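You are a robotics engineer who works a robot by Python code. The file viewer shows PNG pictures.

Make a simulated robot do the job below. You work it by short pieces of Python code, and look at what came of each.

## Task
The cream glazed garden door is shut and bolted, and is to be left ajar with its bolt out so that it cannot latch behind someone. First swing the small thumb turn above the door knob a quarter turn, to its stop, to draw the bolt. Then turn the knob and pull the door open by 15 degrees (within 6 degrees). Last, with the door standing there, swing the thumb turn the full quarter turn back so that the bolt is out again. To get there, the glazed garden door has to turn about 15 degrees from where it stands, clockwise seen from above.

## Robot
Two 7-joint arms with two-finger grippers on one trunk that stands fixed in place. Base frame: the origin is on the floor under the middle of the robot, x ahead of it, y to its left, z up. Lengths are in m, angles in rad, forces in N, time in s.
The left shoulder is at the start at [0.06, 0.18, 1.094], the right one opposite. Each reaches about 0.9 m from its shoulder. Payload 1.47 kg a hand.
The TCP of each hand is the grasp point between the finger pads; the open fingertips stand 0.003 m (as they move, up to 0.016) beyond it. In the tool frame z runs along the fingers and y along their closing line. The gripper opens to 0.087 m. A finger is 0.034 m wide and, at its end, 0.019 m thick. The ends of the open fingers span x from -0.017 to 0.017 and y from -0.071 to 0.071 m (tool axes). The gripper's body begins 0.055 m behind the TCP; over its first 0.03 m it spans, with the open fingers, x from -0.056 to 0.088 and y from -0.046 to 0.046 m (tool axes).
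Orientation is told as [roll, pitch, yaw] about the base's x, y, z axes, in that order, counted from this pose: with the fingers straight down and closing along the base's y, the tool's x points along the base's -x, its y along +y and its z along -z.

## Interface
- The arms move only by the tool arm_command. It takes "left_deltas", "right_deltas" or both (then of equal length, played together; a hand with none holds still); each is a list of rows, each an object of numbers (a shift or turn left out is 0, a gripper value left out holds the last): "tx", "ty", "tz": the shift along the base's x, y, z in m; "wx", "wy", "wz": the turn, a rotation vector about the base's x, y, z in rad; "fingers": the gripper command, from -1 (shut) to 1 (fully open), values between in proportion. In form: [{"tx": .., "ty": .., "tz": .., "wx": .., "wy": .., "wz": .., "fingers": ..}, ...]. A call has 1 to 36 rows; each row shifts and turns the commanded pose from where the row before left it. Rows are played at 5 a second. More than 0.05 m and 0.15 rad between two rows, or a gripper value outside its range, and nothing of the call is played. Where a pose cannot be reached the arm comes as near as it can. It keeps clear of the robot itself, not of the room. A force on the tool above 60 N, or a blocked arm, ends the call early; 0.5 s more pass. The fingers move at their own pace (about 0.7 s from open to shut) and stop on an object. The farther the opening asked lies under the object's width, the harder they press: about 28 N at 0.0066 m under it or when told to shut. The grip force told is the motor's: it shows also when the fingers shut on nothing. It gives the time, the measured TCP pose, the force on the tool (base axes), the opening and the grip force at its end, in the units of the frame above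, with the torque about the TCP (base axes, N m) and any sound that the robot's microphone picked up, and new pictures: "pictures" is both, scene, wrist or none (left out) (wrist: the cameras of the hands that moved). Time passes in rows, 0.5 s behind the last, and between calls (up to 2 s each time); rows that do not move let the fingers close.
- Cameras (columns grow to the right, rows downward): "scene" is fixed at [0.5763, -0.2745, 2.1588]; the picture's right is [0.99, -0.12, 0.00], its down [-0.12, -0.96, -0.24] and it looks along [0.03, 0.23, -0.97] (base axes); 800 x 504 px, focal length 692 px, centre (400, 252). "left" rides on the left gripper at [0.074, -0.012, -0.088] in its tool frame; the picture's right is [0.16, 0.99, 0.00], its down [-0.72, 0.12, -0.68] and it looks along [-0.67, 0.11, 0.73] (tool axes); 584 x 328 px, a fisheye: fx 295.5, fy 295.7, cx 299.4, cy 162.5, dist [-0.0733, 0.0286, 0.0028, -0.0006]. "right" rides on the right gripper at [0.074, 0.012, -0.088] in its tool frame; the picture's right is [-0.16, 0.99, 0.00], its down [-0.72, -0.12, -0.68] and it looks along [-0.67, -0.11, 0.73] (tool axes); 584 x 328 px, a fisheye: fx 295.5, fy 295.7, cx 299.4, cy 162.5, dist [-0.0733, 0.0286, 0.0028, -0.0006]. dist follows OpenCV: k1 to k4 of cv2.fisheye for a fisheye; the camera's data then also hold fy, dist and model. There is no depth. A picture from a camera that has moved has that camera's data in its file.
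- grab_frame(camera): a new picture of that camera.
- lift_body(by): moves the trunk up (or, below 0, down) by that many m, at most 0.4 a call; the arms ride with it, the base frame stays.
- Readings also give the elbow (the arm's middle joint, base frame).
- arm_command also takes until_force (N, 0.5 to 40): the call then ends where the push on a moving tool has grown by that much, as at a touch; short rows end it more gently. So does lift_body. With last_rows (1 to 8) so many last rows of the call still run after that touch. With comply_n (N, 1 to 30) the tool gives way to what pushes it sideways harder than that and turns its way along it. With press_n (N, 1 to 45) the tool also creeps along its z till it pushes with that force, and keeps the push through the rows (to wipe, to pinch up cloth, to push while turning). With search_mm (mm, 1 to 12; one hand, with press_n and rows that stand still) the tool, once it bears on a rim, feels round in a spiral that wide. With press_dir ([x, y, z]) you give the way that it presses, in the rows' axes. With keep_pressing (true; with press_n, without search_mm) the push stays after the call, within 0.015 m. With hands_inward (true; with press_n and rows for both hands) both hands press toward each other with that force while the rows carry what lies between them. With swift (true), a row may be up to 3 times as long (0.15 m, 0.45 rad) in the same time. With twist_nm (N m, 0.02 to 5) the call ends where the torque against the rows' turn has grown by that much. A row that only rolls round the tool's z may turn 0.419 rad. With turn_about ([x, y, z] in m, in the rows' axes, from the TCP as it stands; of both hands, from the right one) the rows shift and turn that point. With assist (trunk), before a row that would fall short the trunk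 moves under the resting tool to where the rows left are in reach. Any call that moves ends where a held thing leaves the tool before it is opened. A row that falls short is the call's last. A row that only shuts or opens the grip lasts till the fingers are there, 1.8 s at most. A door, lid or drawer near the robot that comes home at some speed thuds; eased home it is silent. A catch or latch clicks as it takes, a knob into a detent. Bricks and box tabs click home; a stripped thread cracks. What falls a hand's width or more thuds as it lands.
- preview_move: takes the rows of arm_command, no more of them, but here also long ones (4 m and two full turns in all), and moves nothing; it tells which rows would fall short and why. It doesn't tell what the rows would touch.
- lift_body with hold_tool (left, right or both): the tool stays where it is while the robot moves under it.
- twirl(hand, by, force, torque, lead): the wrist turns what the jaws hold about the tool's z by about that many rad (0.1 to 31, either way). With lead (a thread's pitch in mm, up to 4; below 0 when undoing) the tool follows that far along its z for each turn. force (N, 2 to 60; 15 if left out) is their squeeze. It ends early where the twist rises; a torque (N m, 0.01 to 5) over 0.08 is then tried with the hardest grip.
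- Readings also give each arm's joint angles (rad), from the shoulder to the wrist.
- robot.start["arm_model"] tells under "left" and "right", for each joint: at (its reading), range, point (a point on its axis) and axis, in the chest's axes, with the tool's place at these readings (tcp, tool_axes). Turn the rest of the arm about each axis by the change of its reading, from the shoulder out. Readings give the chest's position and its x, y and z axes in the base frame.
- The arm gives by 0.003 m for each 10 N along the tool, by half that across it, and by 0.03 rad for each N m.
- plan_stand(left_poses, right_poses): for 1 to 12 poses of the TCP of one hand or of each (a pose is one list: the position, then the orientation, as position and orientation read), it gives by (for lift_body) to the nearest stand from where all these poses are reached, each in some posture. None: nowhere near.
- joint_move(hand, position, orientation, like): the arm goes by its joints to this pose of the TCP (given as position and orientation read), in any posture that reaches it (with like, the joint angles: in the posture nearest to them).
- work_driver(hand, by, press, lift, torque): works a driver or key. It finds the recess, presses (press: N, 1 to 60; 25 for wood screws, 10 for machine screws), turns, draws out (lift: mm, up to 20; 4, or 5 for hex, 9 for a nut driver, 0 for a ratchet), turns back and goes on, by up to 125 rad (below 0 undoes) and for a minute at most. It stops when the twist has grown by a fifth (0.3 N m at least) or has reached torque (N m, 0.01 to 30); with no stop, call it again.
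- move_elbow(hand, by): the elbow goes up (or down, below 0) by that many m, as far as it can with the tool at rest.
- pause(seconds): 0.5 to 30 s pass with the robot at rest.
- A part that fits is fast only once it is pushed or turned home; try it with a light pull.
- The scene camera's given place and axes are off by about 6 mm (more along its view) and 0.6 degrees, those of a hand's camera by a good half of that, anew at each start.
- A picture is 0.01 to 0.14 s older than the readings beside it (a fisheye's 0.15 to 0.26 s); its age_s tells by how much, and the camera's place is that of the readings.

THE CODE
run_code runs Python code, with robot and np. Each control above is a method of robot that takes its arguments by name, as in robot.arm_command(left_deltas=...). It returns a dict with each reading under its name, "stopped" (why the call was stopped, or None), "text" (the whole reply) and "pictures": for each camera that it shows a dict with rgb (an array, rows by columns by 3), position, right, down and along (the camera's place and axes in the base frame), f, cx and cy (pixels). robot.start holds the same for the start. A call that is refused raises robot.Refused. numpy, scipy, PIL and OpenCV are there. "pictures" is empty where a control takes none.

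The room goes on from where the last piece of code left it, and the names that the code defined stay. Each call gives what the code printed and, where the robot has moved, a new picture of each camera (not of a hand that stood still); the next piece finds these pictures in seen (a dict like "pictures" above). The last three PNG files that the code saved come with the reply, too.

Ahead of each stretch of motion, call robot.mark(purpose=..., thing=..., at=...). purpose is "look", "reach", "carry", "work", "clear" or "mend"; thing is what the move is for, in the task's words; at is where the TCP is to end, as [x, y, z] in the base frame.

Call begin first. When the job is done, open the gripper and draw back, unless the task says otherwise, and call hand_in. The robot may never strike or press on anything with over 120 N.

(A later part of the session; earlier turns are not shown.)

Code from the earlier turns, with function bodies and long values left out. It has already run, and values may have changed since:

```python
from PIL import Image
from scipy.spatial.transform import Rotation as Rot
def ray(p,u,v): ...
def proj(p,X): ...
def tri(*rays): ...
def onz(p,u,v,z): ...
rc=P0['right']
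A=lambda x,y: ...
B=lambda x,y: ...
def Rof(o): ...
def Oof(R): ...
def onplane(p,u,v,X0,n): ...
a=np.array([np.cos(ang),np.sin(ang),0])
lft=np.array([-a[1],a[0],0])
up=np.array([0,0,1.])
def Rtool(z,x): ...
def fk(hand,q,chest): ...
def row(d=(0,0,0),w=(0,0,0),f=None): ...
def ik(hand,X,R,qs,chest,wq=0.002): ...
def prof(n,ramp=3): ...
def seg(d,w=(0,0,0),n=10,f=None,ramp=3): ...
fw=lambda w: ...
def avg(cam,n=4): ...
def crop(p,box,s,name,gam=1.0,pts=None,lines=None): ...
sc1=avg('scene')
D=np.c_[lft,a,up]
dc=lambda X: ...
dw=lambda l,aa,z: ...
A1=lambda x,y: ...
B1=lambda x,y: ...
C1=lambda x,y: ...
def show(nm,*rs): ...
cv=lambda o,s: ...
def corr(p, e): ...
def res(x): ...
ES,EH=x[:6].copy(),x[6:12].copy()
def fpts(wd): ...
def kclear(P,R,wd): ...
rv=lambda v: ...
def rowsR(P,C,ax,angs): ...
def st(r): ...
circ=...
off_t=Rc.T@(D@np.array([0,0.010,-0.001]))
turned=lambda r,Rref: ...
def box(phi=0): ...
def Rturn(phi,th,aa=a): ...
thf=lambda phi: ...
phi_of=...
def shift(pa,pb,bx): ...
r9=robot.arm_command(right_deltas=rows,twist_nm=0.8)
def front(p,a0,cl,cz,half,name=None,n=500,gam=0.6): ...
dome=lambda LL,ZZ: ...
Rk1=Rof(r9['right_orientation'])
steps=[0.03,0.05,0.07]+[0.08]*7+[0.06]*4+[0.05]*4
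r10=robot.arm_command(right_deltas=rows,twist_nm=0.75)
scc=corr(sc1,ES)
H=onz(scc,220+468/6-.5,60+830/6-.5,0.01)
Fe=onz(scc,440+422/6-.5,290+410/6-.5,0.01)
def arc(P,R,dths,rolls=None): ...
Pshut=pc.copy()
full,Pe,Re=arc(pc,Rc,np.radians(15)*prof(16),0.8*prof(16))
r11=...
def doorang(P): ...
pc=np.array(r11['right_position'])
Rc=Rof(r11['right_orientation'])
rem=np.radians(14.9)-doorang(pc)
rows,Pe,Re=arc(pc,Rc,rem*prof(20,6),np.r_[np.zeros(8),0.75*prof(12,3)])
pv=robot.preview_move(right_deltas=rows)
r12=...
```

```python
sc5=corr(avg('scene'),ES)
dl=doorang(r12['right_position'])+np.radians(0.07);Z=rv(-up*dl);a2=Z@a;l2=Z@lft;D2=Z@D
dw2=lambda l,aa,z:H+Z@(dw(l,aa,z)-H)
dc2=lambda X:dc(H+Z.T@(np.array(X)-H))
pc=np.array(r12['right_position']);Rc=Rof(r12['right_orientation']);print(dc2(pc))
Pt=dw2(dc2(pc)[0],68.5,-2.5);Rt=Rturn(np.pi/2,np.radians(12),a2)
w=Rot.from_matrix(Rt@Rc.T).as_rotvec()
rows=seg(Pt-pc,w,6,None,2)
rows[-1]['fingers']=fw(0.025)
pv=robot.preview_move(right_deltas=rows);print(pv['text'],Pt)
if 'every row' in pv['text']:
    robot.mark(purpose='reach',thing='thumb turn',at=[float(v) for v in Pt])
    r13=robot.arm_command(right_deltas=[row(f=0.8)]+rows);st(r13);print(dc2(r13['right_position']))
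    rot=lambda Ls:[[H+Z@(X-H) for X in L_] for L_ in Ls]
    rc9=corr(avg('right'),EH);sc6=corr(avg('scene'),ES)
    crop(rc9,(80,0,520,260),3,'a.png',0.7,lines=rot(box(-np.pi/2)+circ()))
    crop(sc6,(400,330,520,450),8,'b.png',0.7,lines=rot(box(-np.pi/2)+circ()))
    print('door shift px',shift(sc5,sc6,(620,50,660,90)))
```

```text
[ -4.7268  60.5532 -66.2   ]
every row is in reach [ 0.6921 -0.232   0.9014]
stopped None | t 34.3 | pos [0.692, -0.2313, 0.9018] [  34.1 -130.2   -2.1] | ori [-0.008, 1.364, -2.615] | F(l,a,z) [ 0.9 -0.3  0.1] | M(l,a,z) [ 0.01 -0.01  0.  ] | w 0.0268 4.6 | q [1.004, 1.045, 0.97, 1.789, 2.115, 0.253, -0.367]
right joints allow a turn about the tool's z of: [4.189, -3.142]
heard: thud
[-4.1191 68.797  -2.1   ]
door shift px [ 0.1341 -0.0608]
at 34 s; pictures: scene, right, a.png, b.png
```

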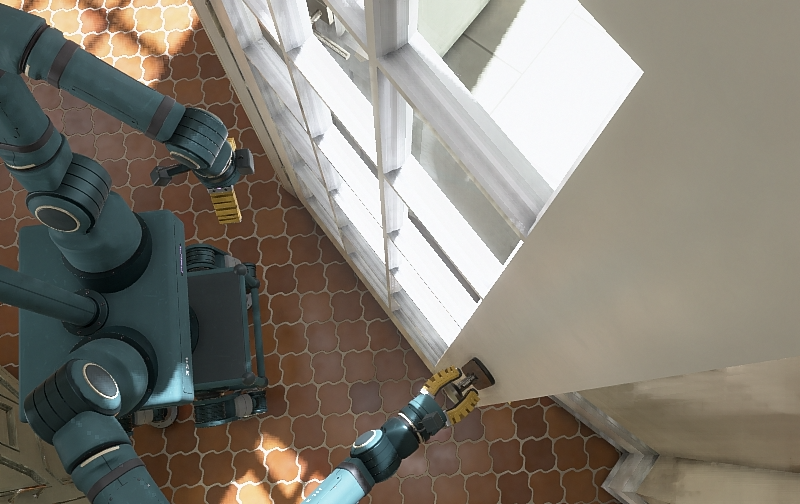

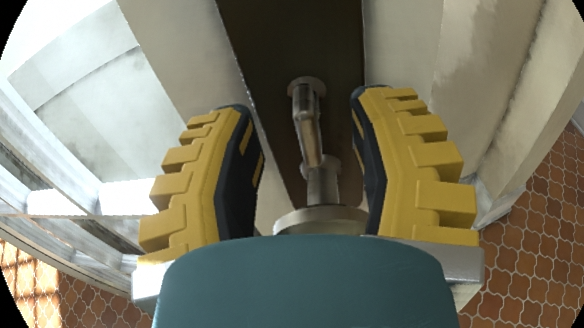

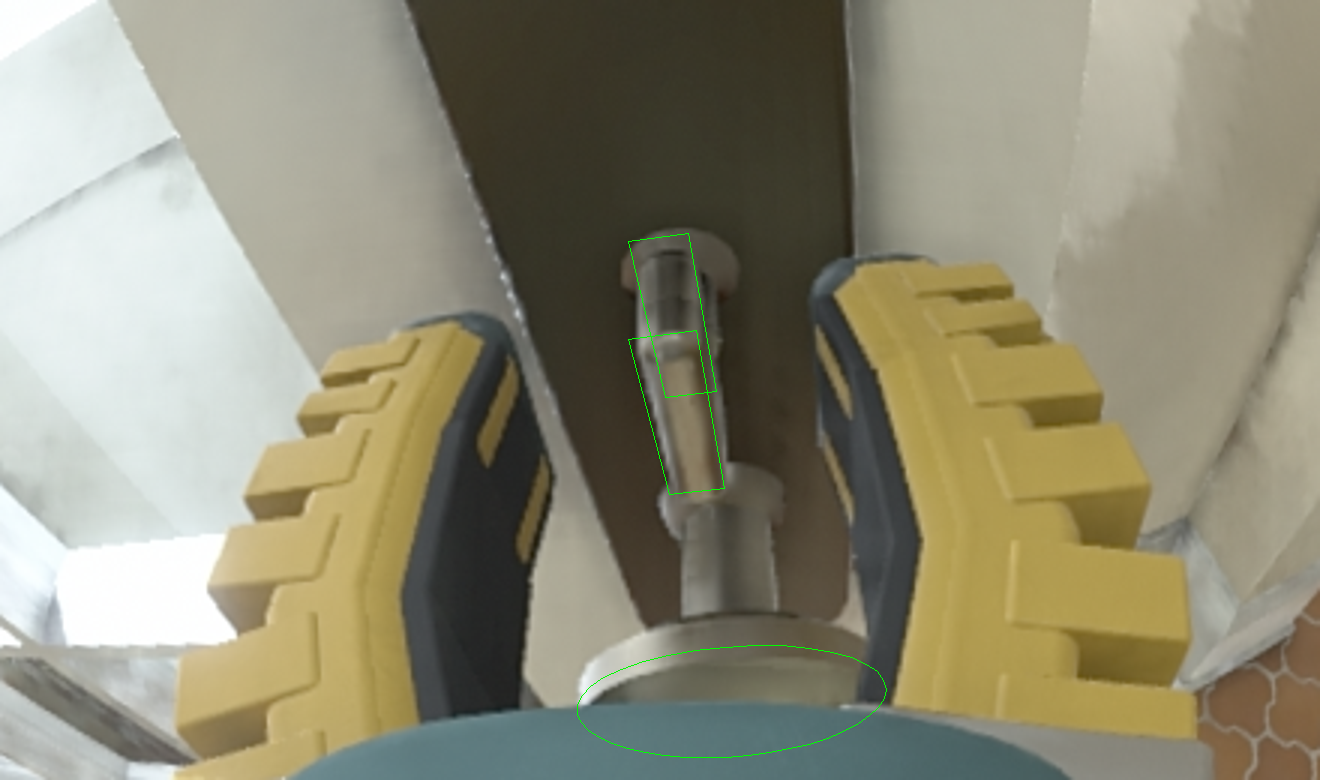

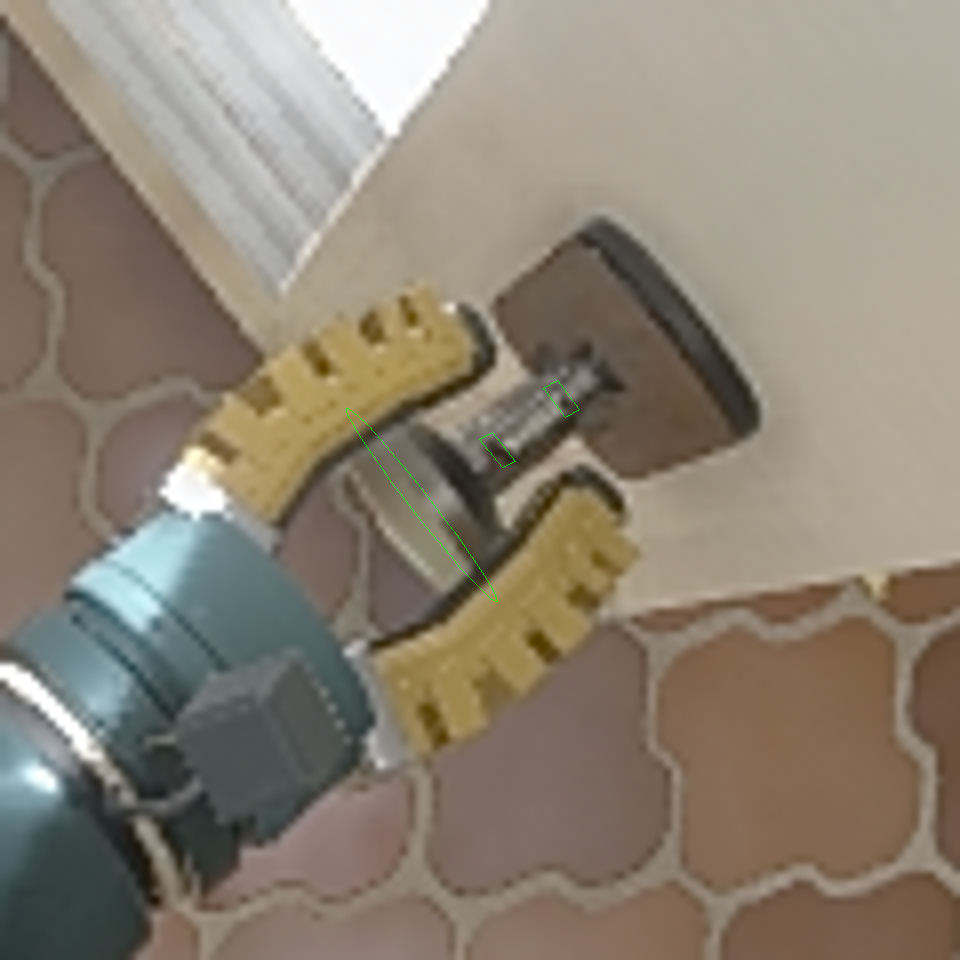

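```python
print(r12['right_elbow'],r13['right_elbow'],r13['left_elbow'],r13['left_force'])
for uv in [(143,487),(160,503)]: print('scene floor line',onz(scc,*uv,0))
for uv in [(113,2),(113,13),(138,24),(128,60),(103,73),(92,145),(250,88),(272,95),(228,135)]: print(uv,onz(corr(rc,EH),*uv,0))
df=np.abs(sc6['rgb']-sc5['rgb']).mean(2)
Image.fromarray(np.clip(df*5,0,255).astype(np.uint8)).save('a.png')
crop(avg('left'),(0,0,584,328),2,'b.png',0.8)
```

```text
[0.2515, -0.4873, 0.9689] [0.2615, -0.4789, 1.0784] [0.063, 0.3017, 1.3584] [0.5, -0.3, 0.7]
scene floor line [-0.2017 -0.3719 -0.    ]
scene floor line [-0.1538 -0.4233  0.    ]
(113, 2) [ 0.5284 -1.1006  0.    ]
(113, 13) [ 0.5819 -1.1227  0.    ]
(138, 24) [ 0.6914 -1.0038  0.    ]
(128, 60) [ 0.8519 -1.1405  0.    ]
(103, 73) [ 0.8669 -1.3417  0.    ]
(92, 145) [ 1.3066 -1.7567  0.    ]
(250, 88) [ 1.1704 -0.5521  0.    ]
(272, 95) [ 1.2285 -0.456   0.    ]
(228, 135) [ 1.4261 -0.7451  0.    ]
at 34 s; pictures: a.png, b.png
```

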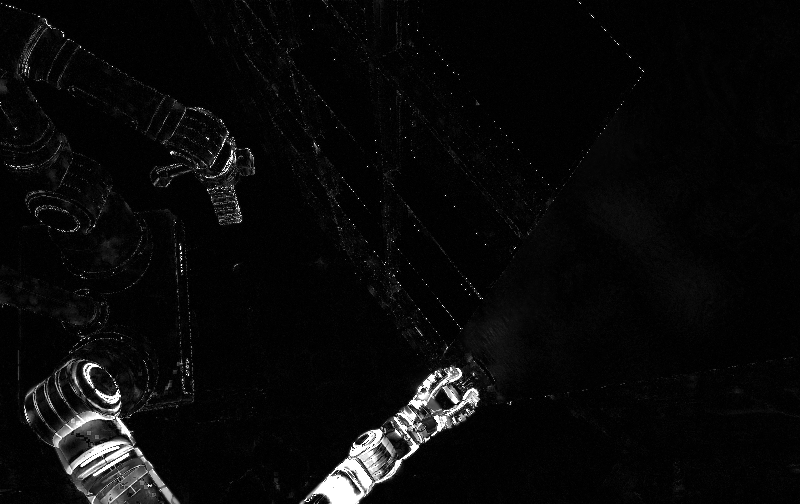

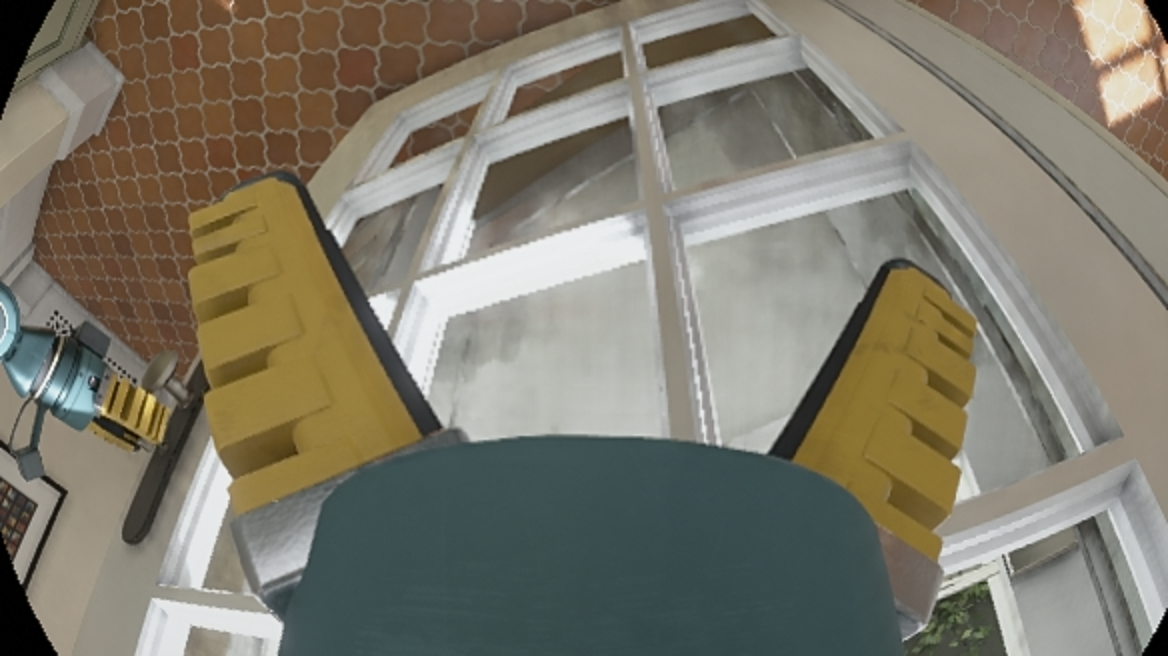

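```python
r14=robot.arm_command(right_deltas=[row(-0.001*l2,f=fw(0.016)),row(f=-1),row()]);st(r14);print(dc2(r14['right_position']))
pc=np.array(r14['right_position']);Rc=Rof(r14['right_orientation'])
phis=np.pi/2-np.cumsum([0.02,0.04,0.06,0.08]+[0.1]*11+[0.08,0.06,0.05,0.04,0.03,0.03,0.03,0.03,0.03,0.03,0.02])
C=pc+Rc@off_t;print('pivot',dc2(C))
rows=[];prow=[];Rp=Rturn(np.pi/2,thf(np.pi/2),a2);Pp=pc;cl=[]
for ph in phis:
    Rn=Rturn(ph,thf(ph),a2);w=Rot.from_matrix(Rn@Rp.T).as_rotvec();Pn=C-Rn@off_t
    rows.append(row(w=w));prow.append(row(Pn-Pp,w));Rp=Rn;Pp=Pn;cl.append(kclear(H+Z.T@(Pn-H),Z.T@Rn,6))
print(min(cl))
pv=robot.preview_move(right_deltas=prow);print(pv['text'])
if 'every row' in pv['text'] and not r14['stopped'] and min(cl)>1.5:
    robot.mark(purpose='work',thing='thumb turn',at=[float(v) for v in Pn])
    r15=robot.arm_command(right_deltas=rows,turn_about=[float(v) for v in Rc@off_t],twist_nm=0.45);st(r15)
    print(np.degrees(phi_of(r15,a2)),dc2(r15['right_position']))
    rc10=corr(avg('right'),EH);sc7=corr(avg('scene'),ES)
    crop(rc10,(80,0,500,260),3,'a.png',0.7,lines=rot(box(0)+circ()))
    crop(sc7,(420,330,540,450),8,'b.png',0.7)
```

```text
stopped None | t 35.2 | pos [0.6923, -0.2309, 0.9013] [  34.1 -129.7   -2.6] | ori [-0.005, 1.363, -2.613] | F(l,a,z) [-1.  -1.3  1.7] | M(l,a,z) [ 0.   -0.03 -0.04] | w 0.0 27.1 | q [1.014, 1.061, 0.99, 1.784, 2.126, 0.236, -0.391]
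right joints allow a turn about the tool's z of: [4.189, -3.142]
[-3.9262 69.2583 -2.6   ]
pivot [-6.39   78.7807 -4.6624]
1.5
every row is in reach
at 35 s; pictures: scene, right
```

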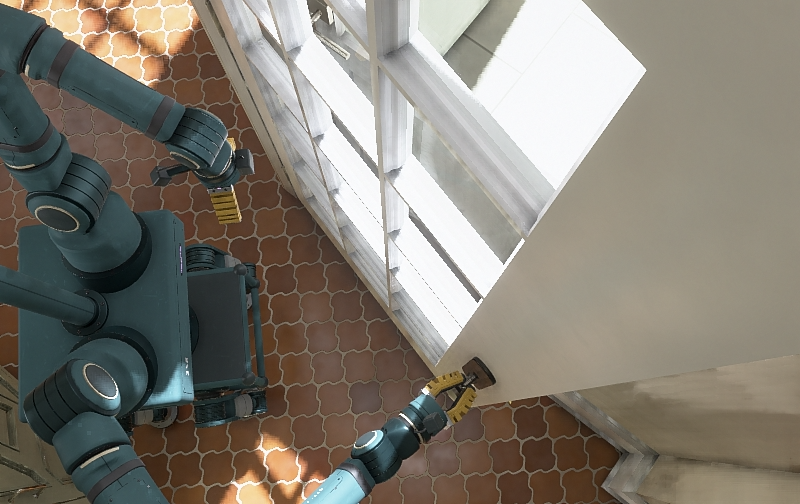

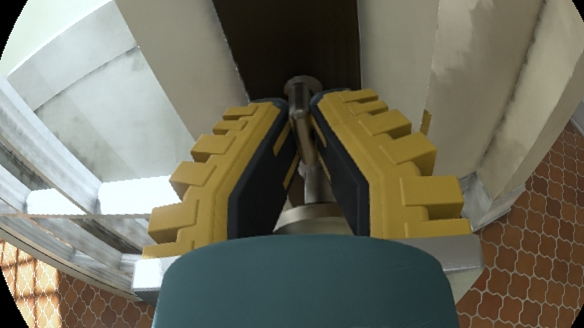

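```python
C=dw2(-4.6,79,-3.2);off2=Rc.T@(C-pc)
thf2=lambda phi:np.radians(np.interp(np.degrees(phi),[0,38,88],[20.5,20.5,12]))
rows=[];prow=[];Rp=Rturn(np.pi/2,thf2(np.pi/2),a2);Pp=pc;cl=[]
for ph in phis:
    Rn=Rturn(ph,thf2(ph),a2);w=Rot.from_matrix(Rn@Rp.T).as_rotvec();Pn=C-Rn@off2
    rows.append(row(w=w));prow.append(row(Pn-Pp,w));Rp=Rn;Pp=Pn;cl.append(kclear(H+Z.T@(Pn-H),Z.T@Rn,6))
print(min(cl),dc2(Pn))
pv=robot.preview_move(right_deltas=prow);print(pv['text'])
if 'every row' in pv['text'] and min(cl)>1.5:
    robot.mark(purpose='work',thing='thumb turn',at=[float(v) for v in Pn])
    r15=robot.arm_command(right_deltas=rows,turn_about=[float(v) for v in Rc@off2],twist_nm=0.45);st(r15)
    print(np.degrees(phi_of(r15,a2)),dc2(r15['right_position']))
    rc10=corr(avg('right'),EH);sc7=corr(avg('scene'),ES)
    crop(rc10,(80,0,500,260),3,'a.png',0.7,lines=rot(box(0)+circ()))
    crop(sc7,(420,330,540,450),8,'b.png',0.7)
```

```text
4.0 [-6.1203 69.8008 -0.237 ]
every row is in reach
stopped stopped in row 23 (right hand): the torque grew by the amount asked; the commanded pose is now the measured one | t 40.3 | pos [0.6934, -0.2306, 0.9026] [  33.5 -128.7   -1.3] | ori [1.215, -0.02, -1.023] | F(l,a,z) [ 0.6  0.1 -0.1] | M(l,a,z) [-0.21  0.22  0.05] | w 0.0 28.5 | q [0.672, 0.78, 0.499, 1.77, 1.923, 0.393, -1.429]
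right joints allow a turn about the tool's z of: [5.585, -1.745]
stopped in row 23 (right hand): the torque grew by the amount asked; the commanded pose is now the measured one
-1.1460733665449048 [-4.2248 70.3587 -1.3   ]
at 40 s; pictures: scene, right, a.png, b.png
```

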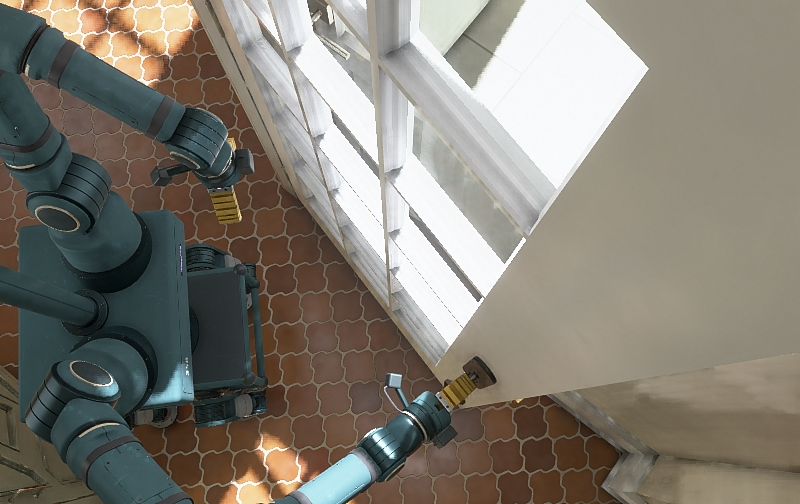

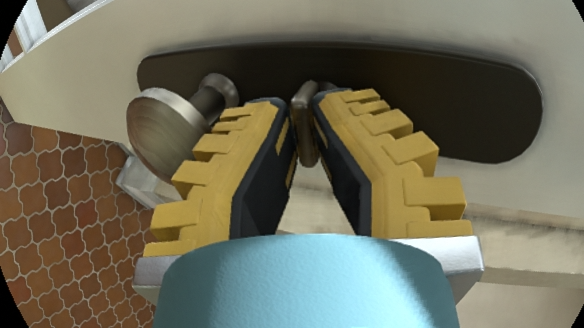

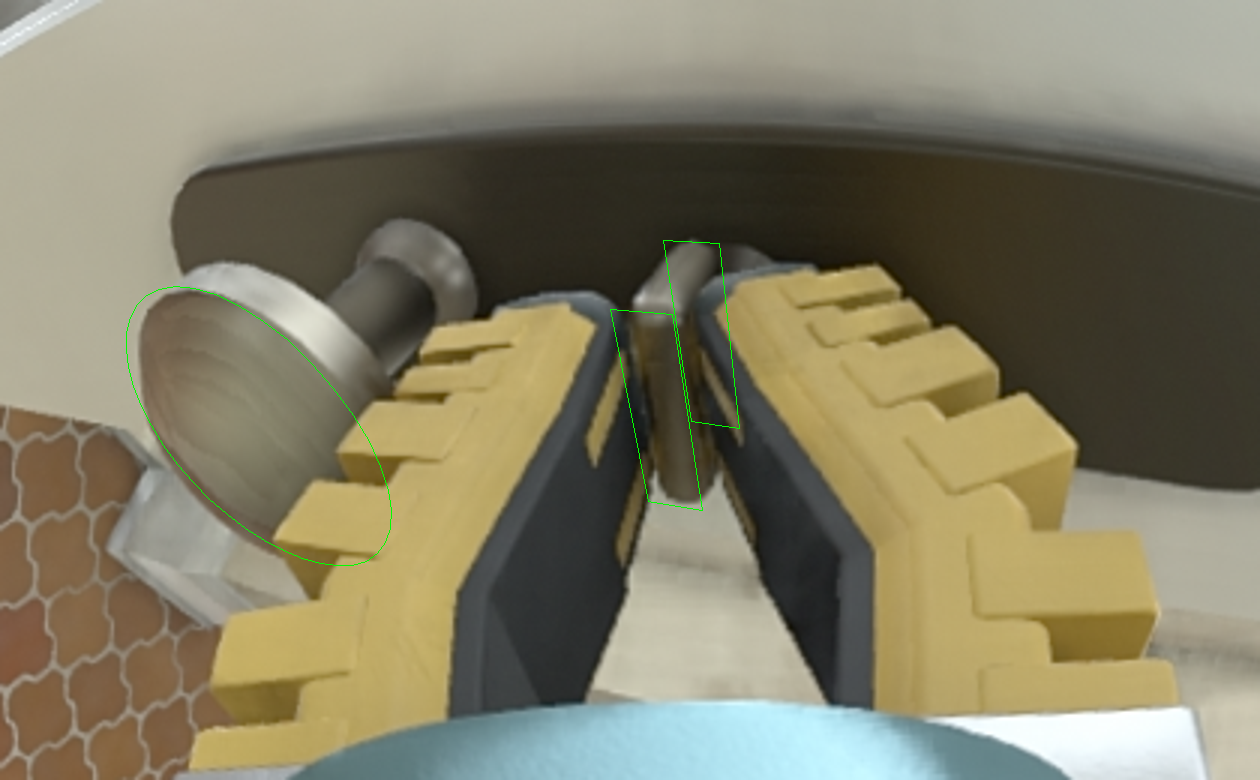

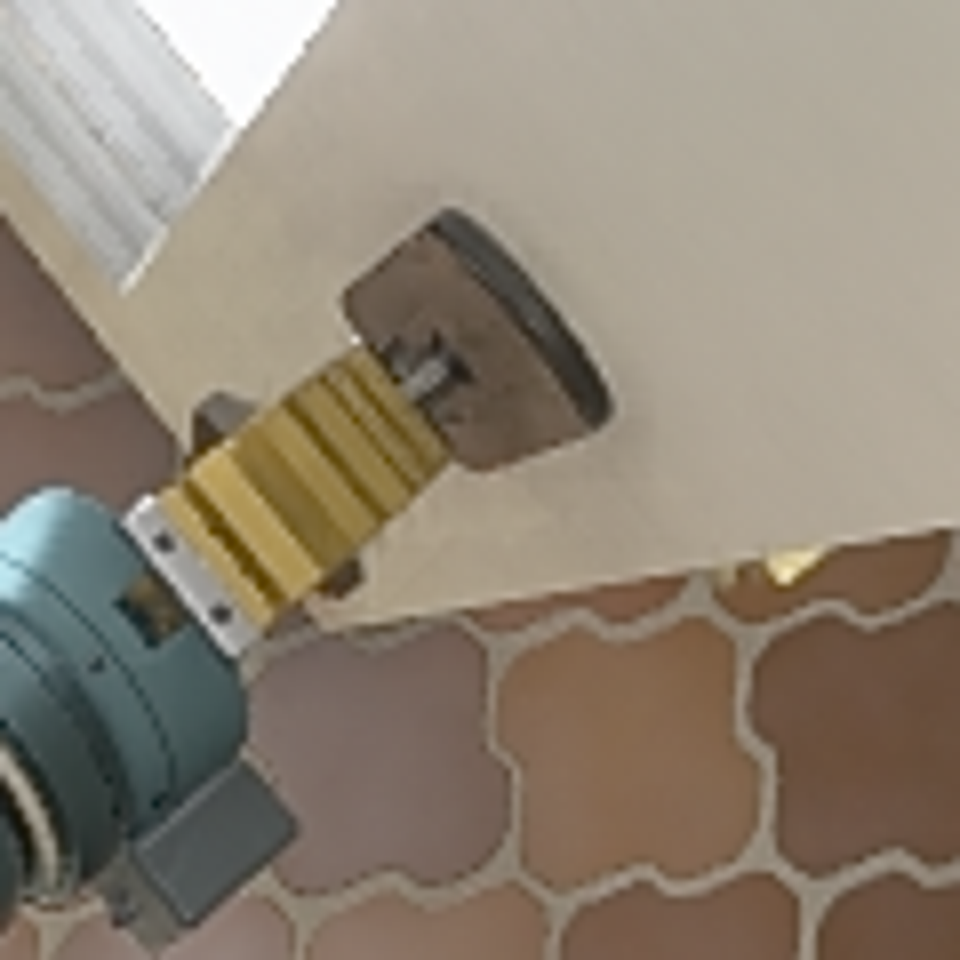

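```python
pc=np.array(r15['right_position'])
d=-0.11*a2+0.02*up
rows=seg(d,n=9,ramp=4)
for r_ in rows[6:]: r_['fingers']=1.0
pv=robot.preview_move(right_deltas=rows);print(pv['text'])
if 'every row' in pv['text']:
    robot.mark(purpose='clear',thing='thumb turn',at=[float(v) for v in pc+d])
    r16=robot.arm_command(right_deltas=[row(f=fw(0.017))]+rows);st(r16);print(r16['right_elbow'])
    rc11=corr(avg('right'),EH);sc8=corr(avg('scene'),ES)
    print('door shift px',shift(sc7,sc8,(620,50,660,90)))
    crop(rc11,(150,0,480,160),4,'a.png',0.6,lines=rot(box(0)))
    crop(sc8,(420,330,540,450),8,'b.png',0.7)
```

```text
every row is in reach
stopped None | t 43.0 | pos [0.598, -0.2891, 0.9217] [  60.3 -237.4   17.8] | ori [1.214, -0.025, -1.03] | F(l,a,z) [ 0.3 -0.4  0. ] | M(l,a,z) [-0.01 -0.01  0.  ] | w 0.0872 0.1 | q [0.881, 0.56, 0.497, 2.033, 1.805, 0.538, -1.367]
right joints allow a turn about the tool's z of: [5.585, -1.745]
[0.2135, -0.4294, 1.233]
door shift px [0.0044 0.0053]
at 43 s; pictures: scene, right, a.png, b.png
```

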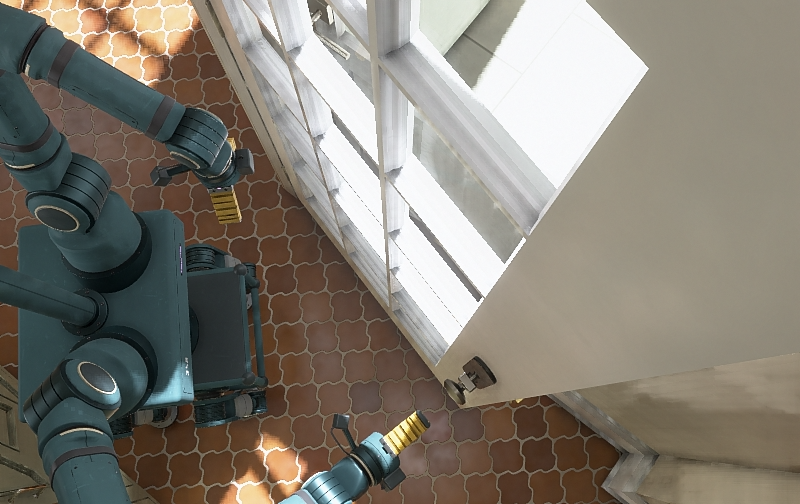

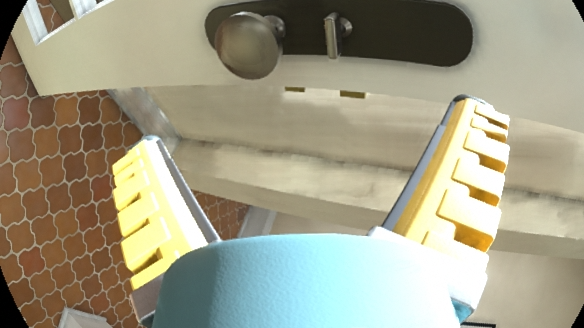

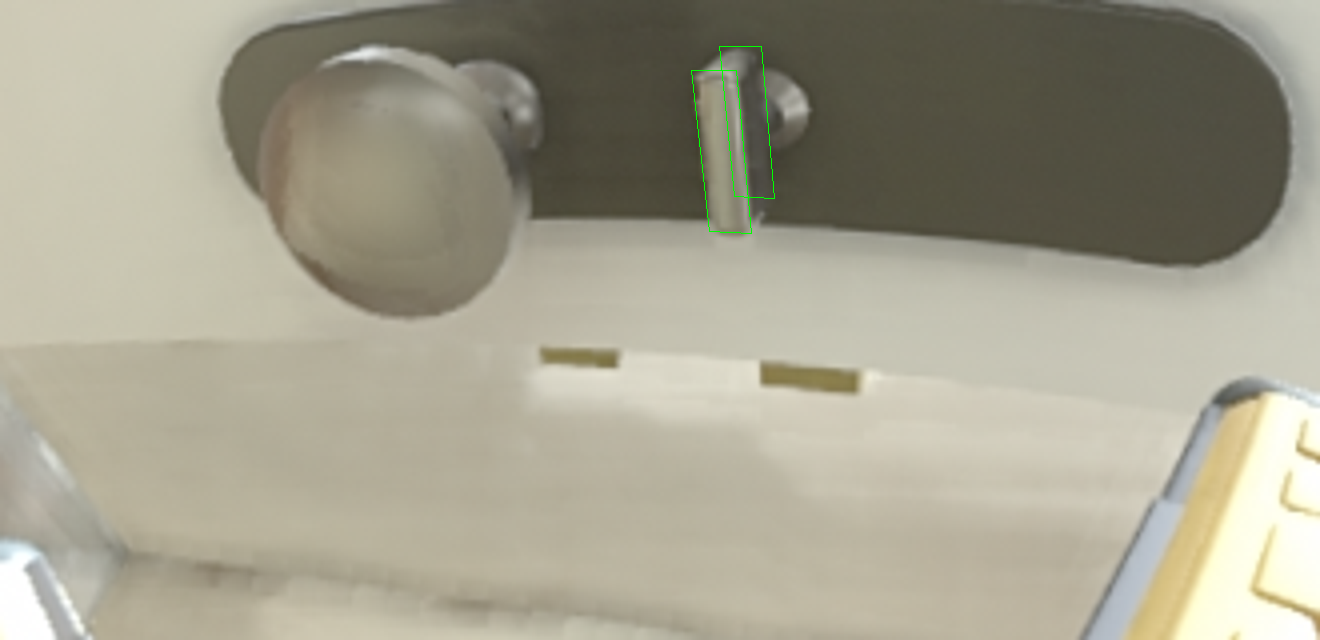

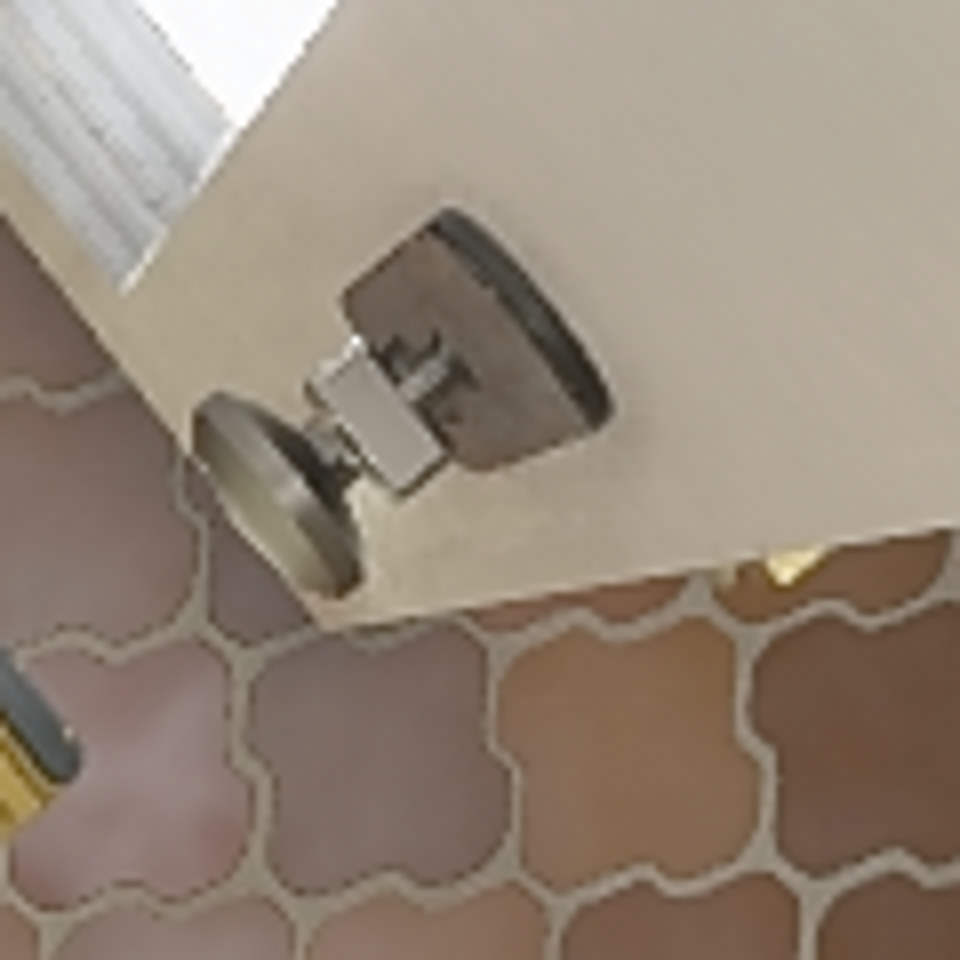

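```python
F2=onz(sc8,420+322/8-.5,330+631/8-.5,0.01)
print(F2,np.linalg.norm(F2-H),np.linalg.norm(Fe-H),np.degrees(np.arctan2(*(Fe-H)[[1,0]])-np.arctan2(*(F2-H)[[1,0]])))
```

```text
[ 0.7637 -0.266   0.01  ] 0.8449071244644235 0.8489247538835054 14.8628211447477
at 43 s; pictures: none, as the robot has not moved
```

Request:
hand_in()

```text
Handed in.
```

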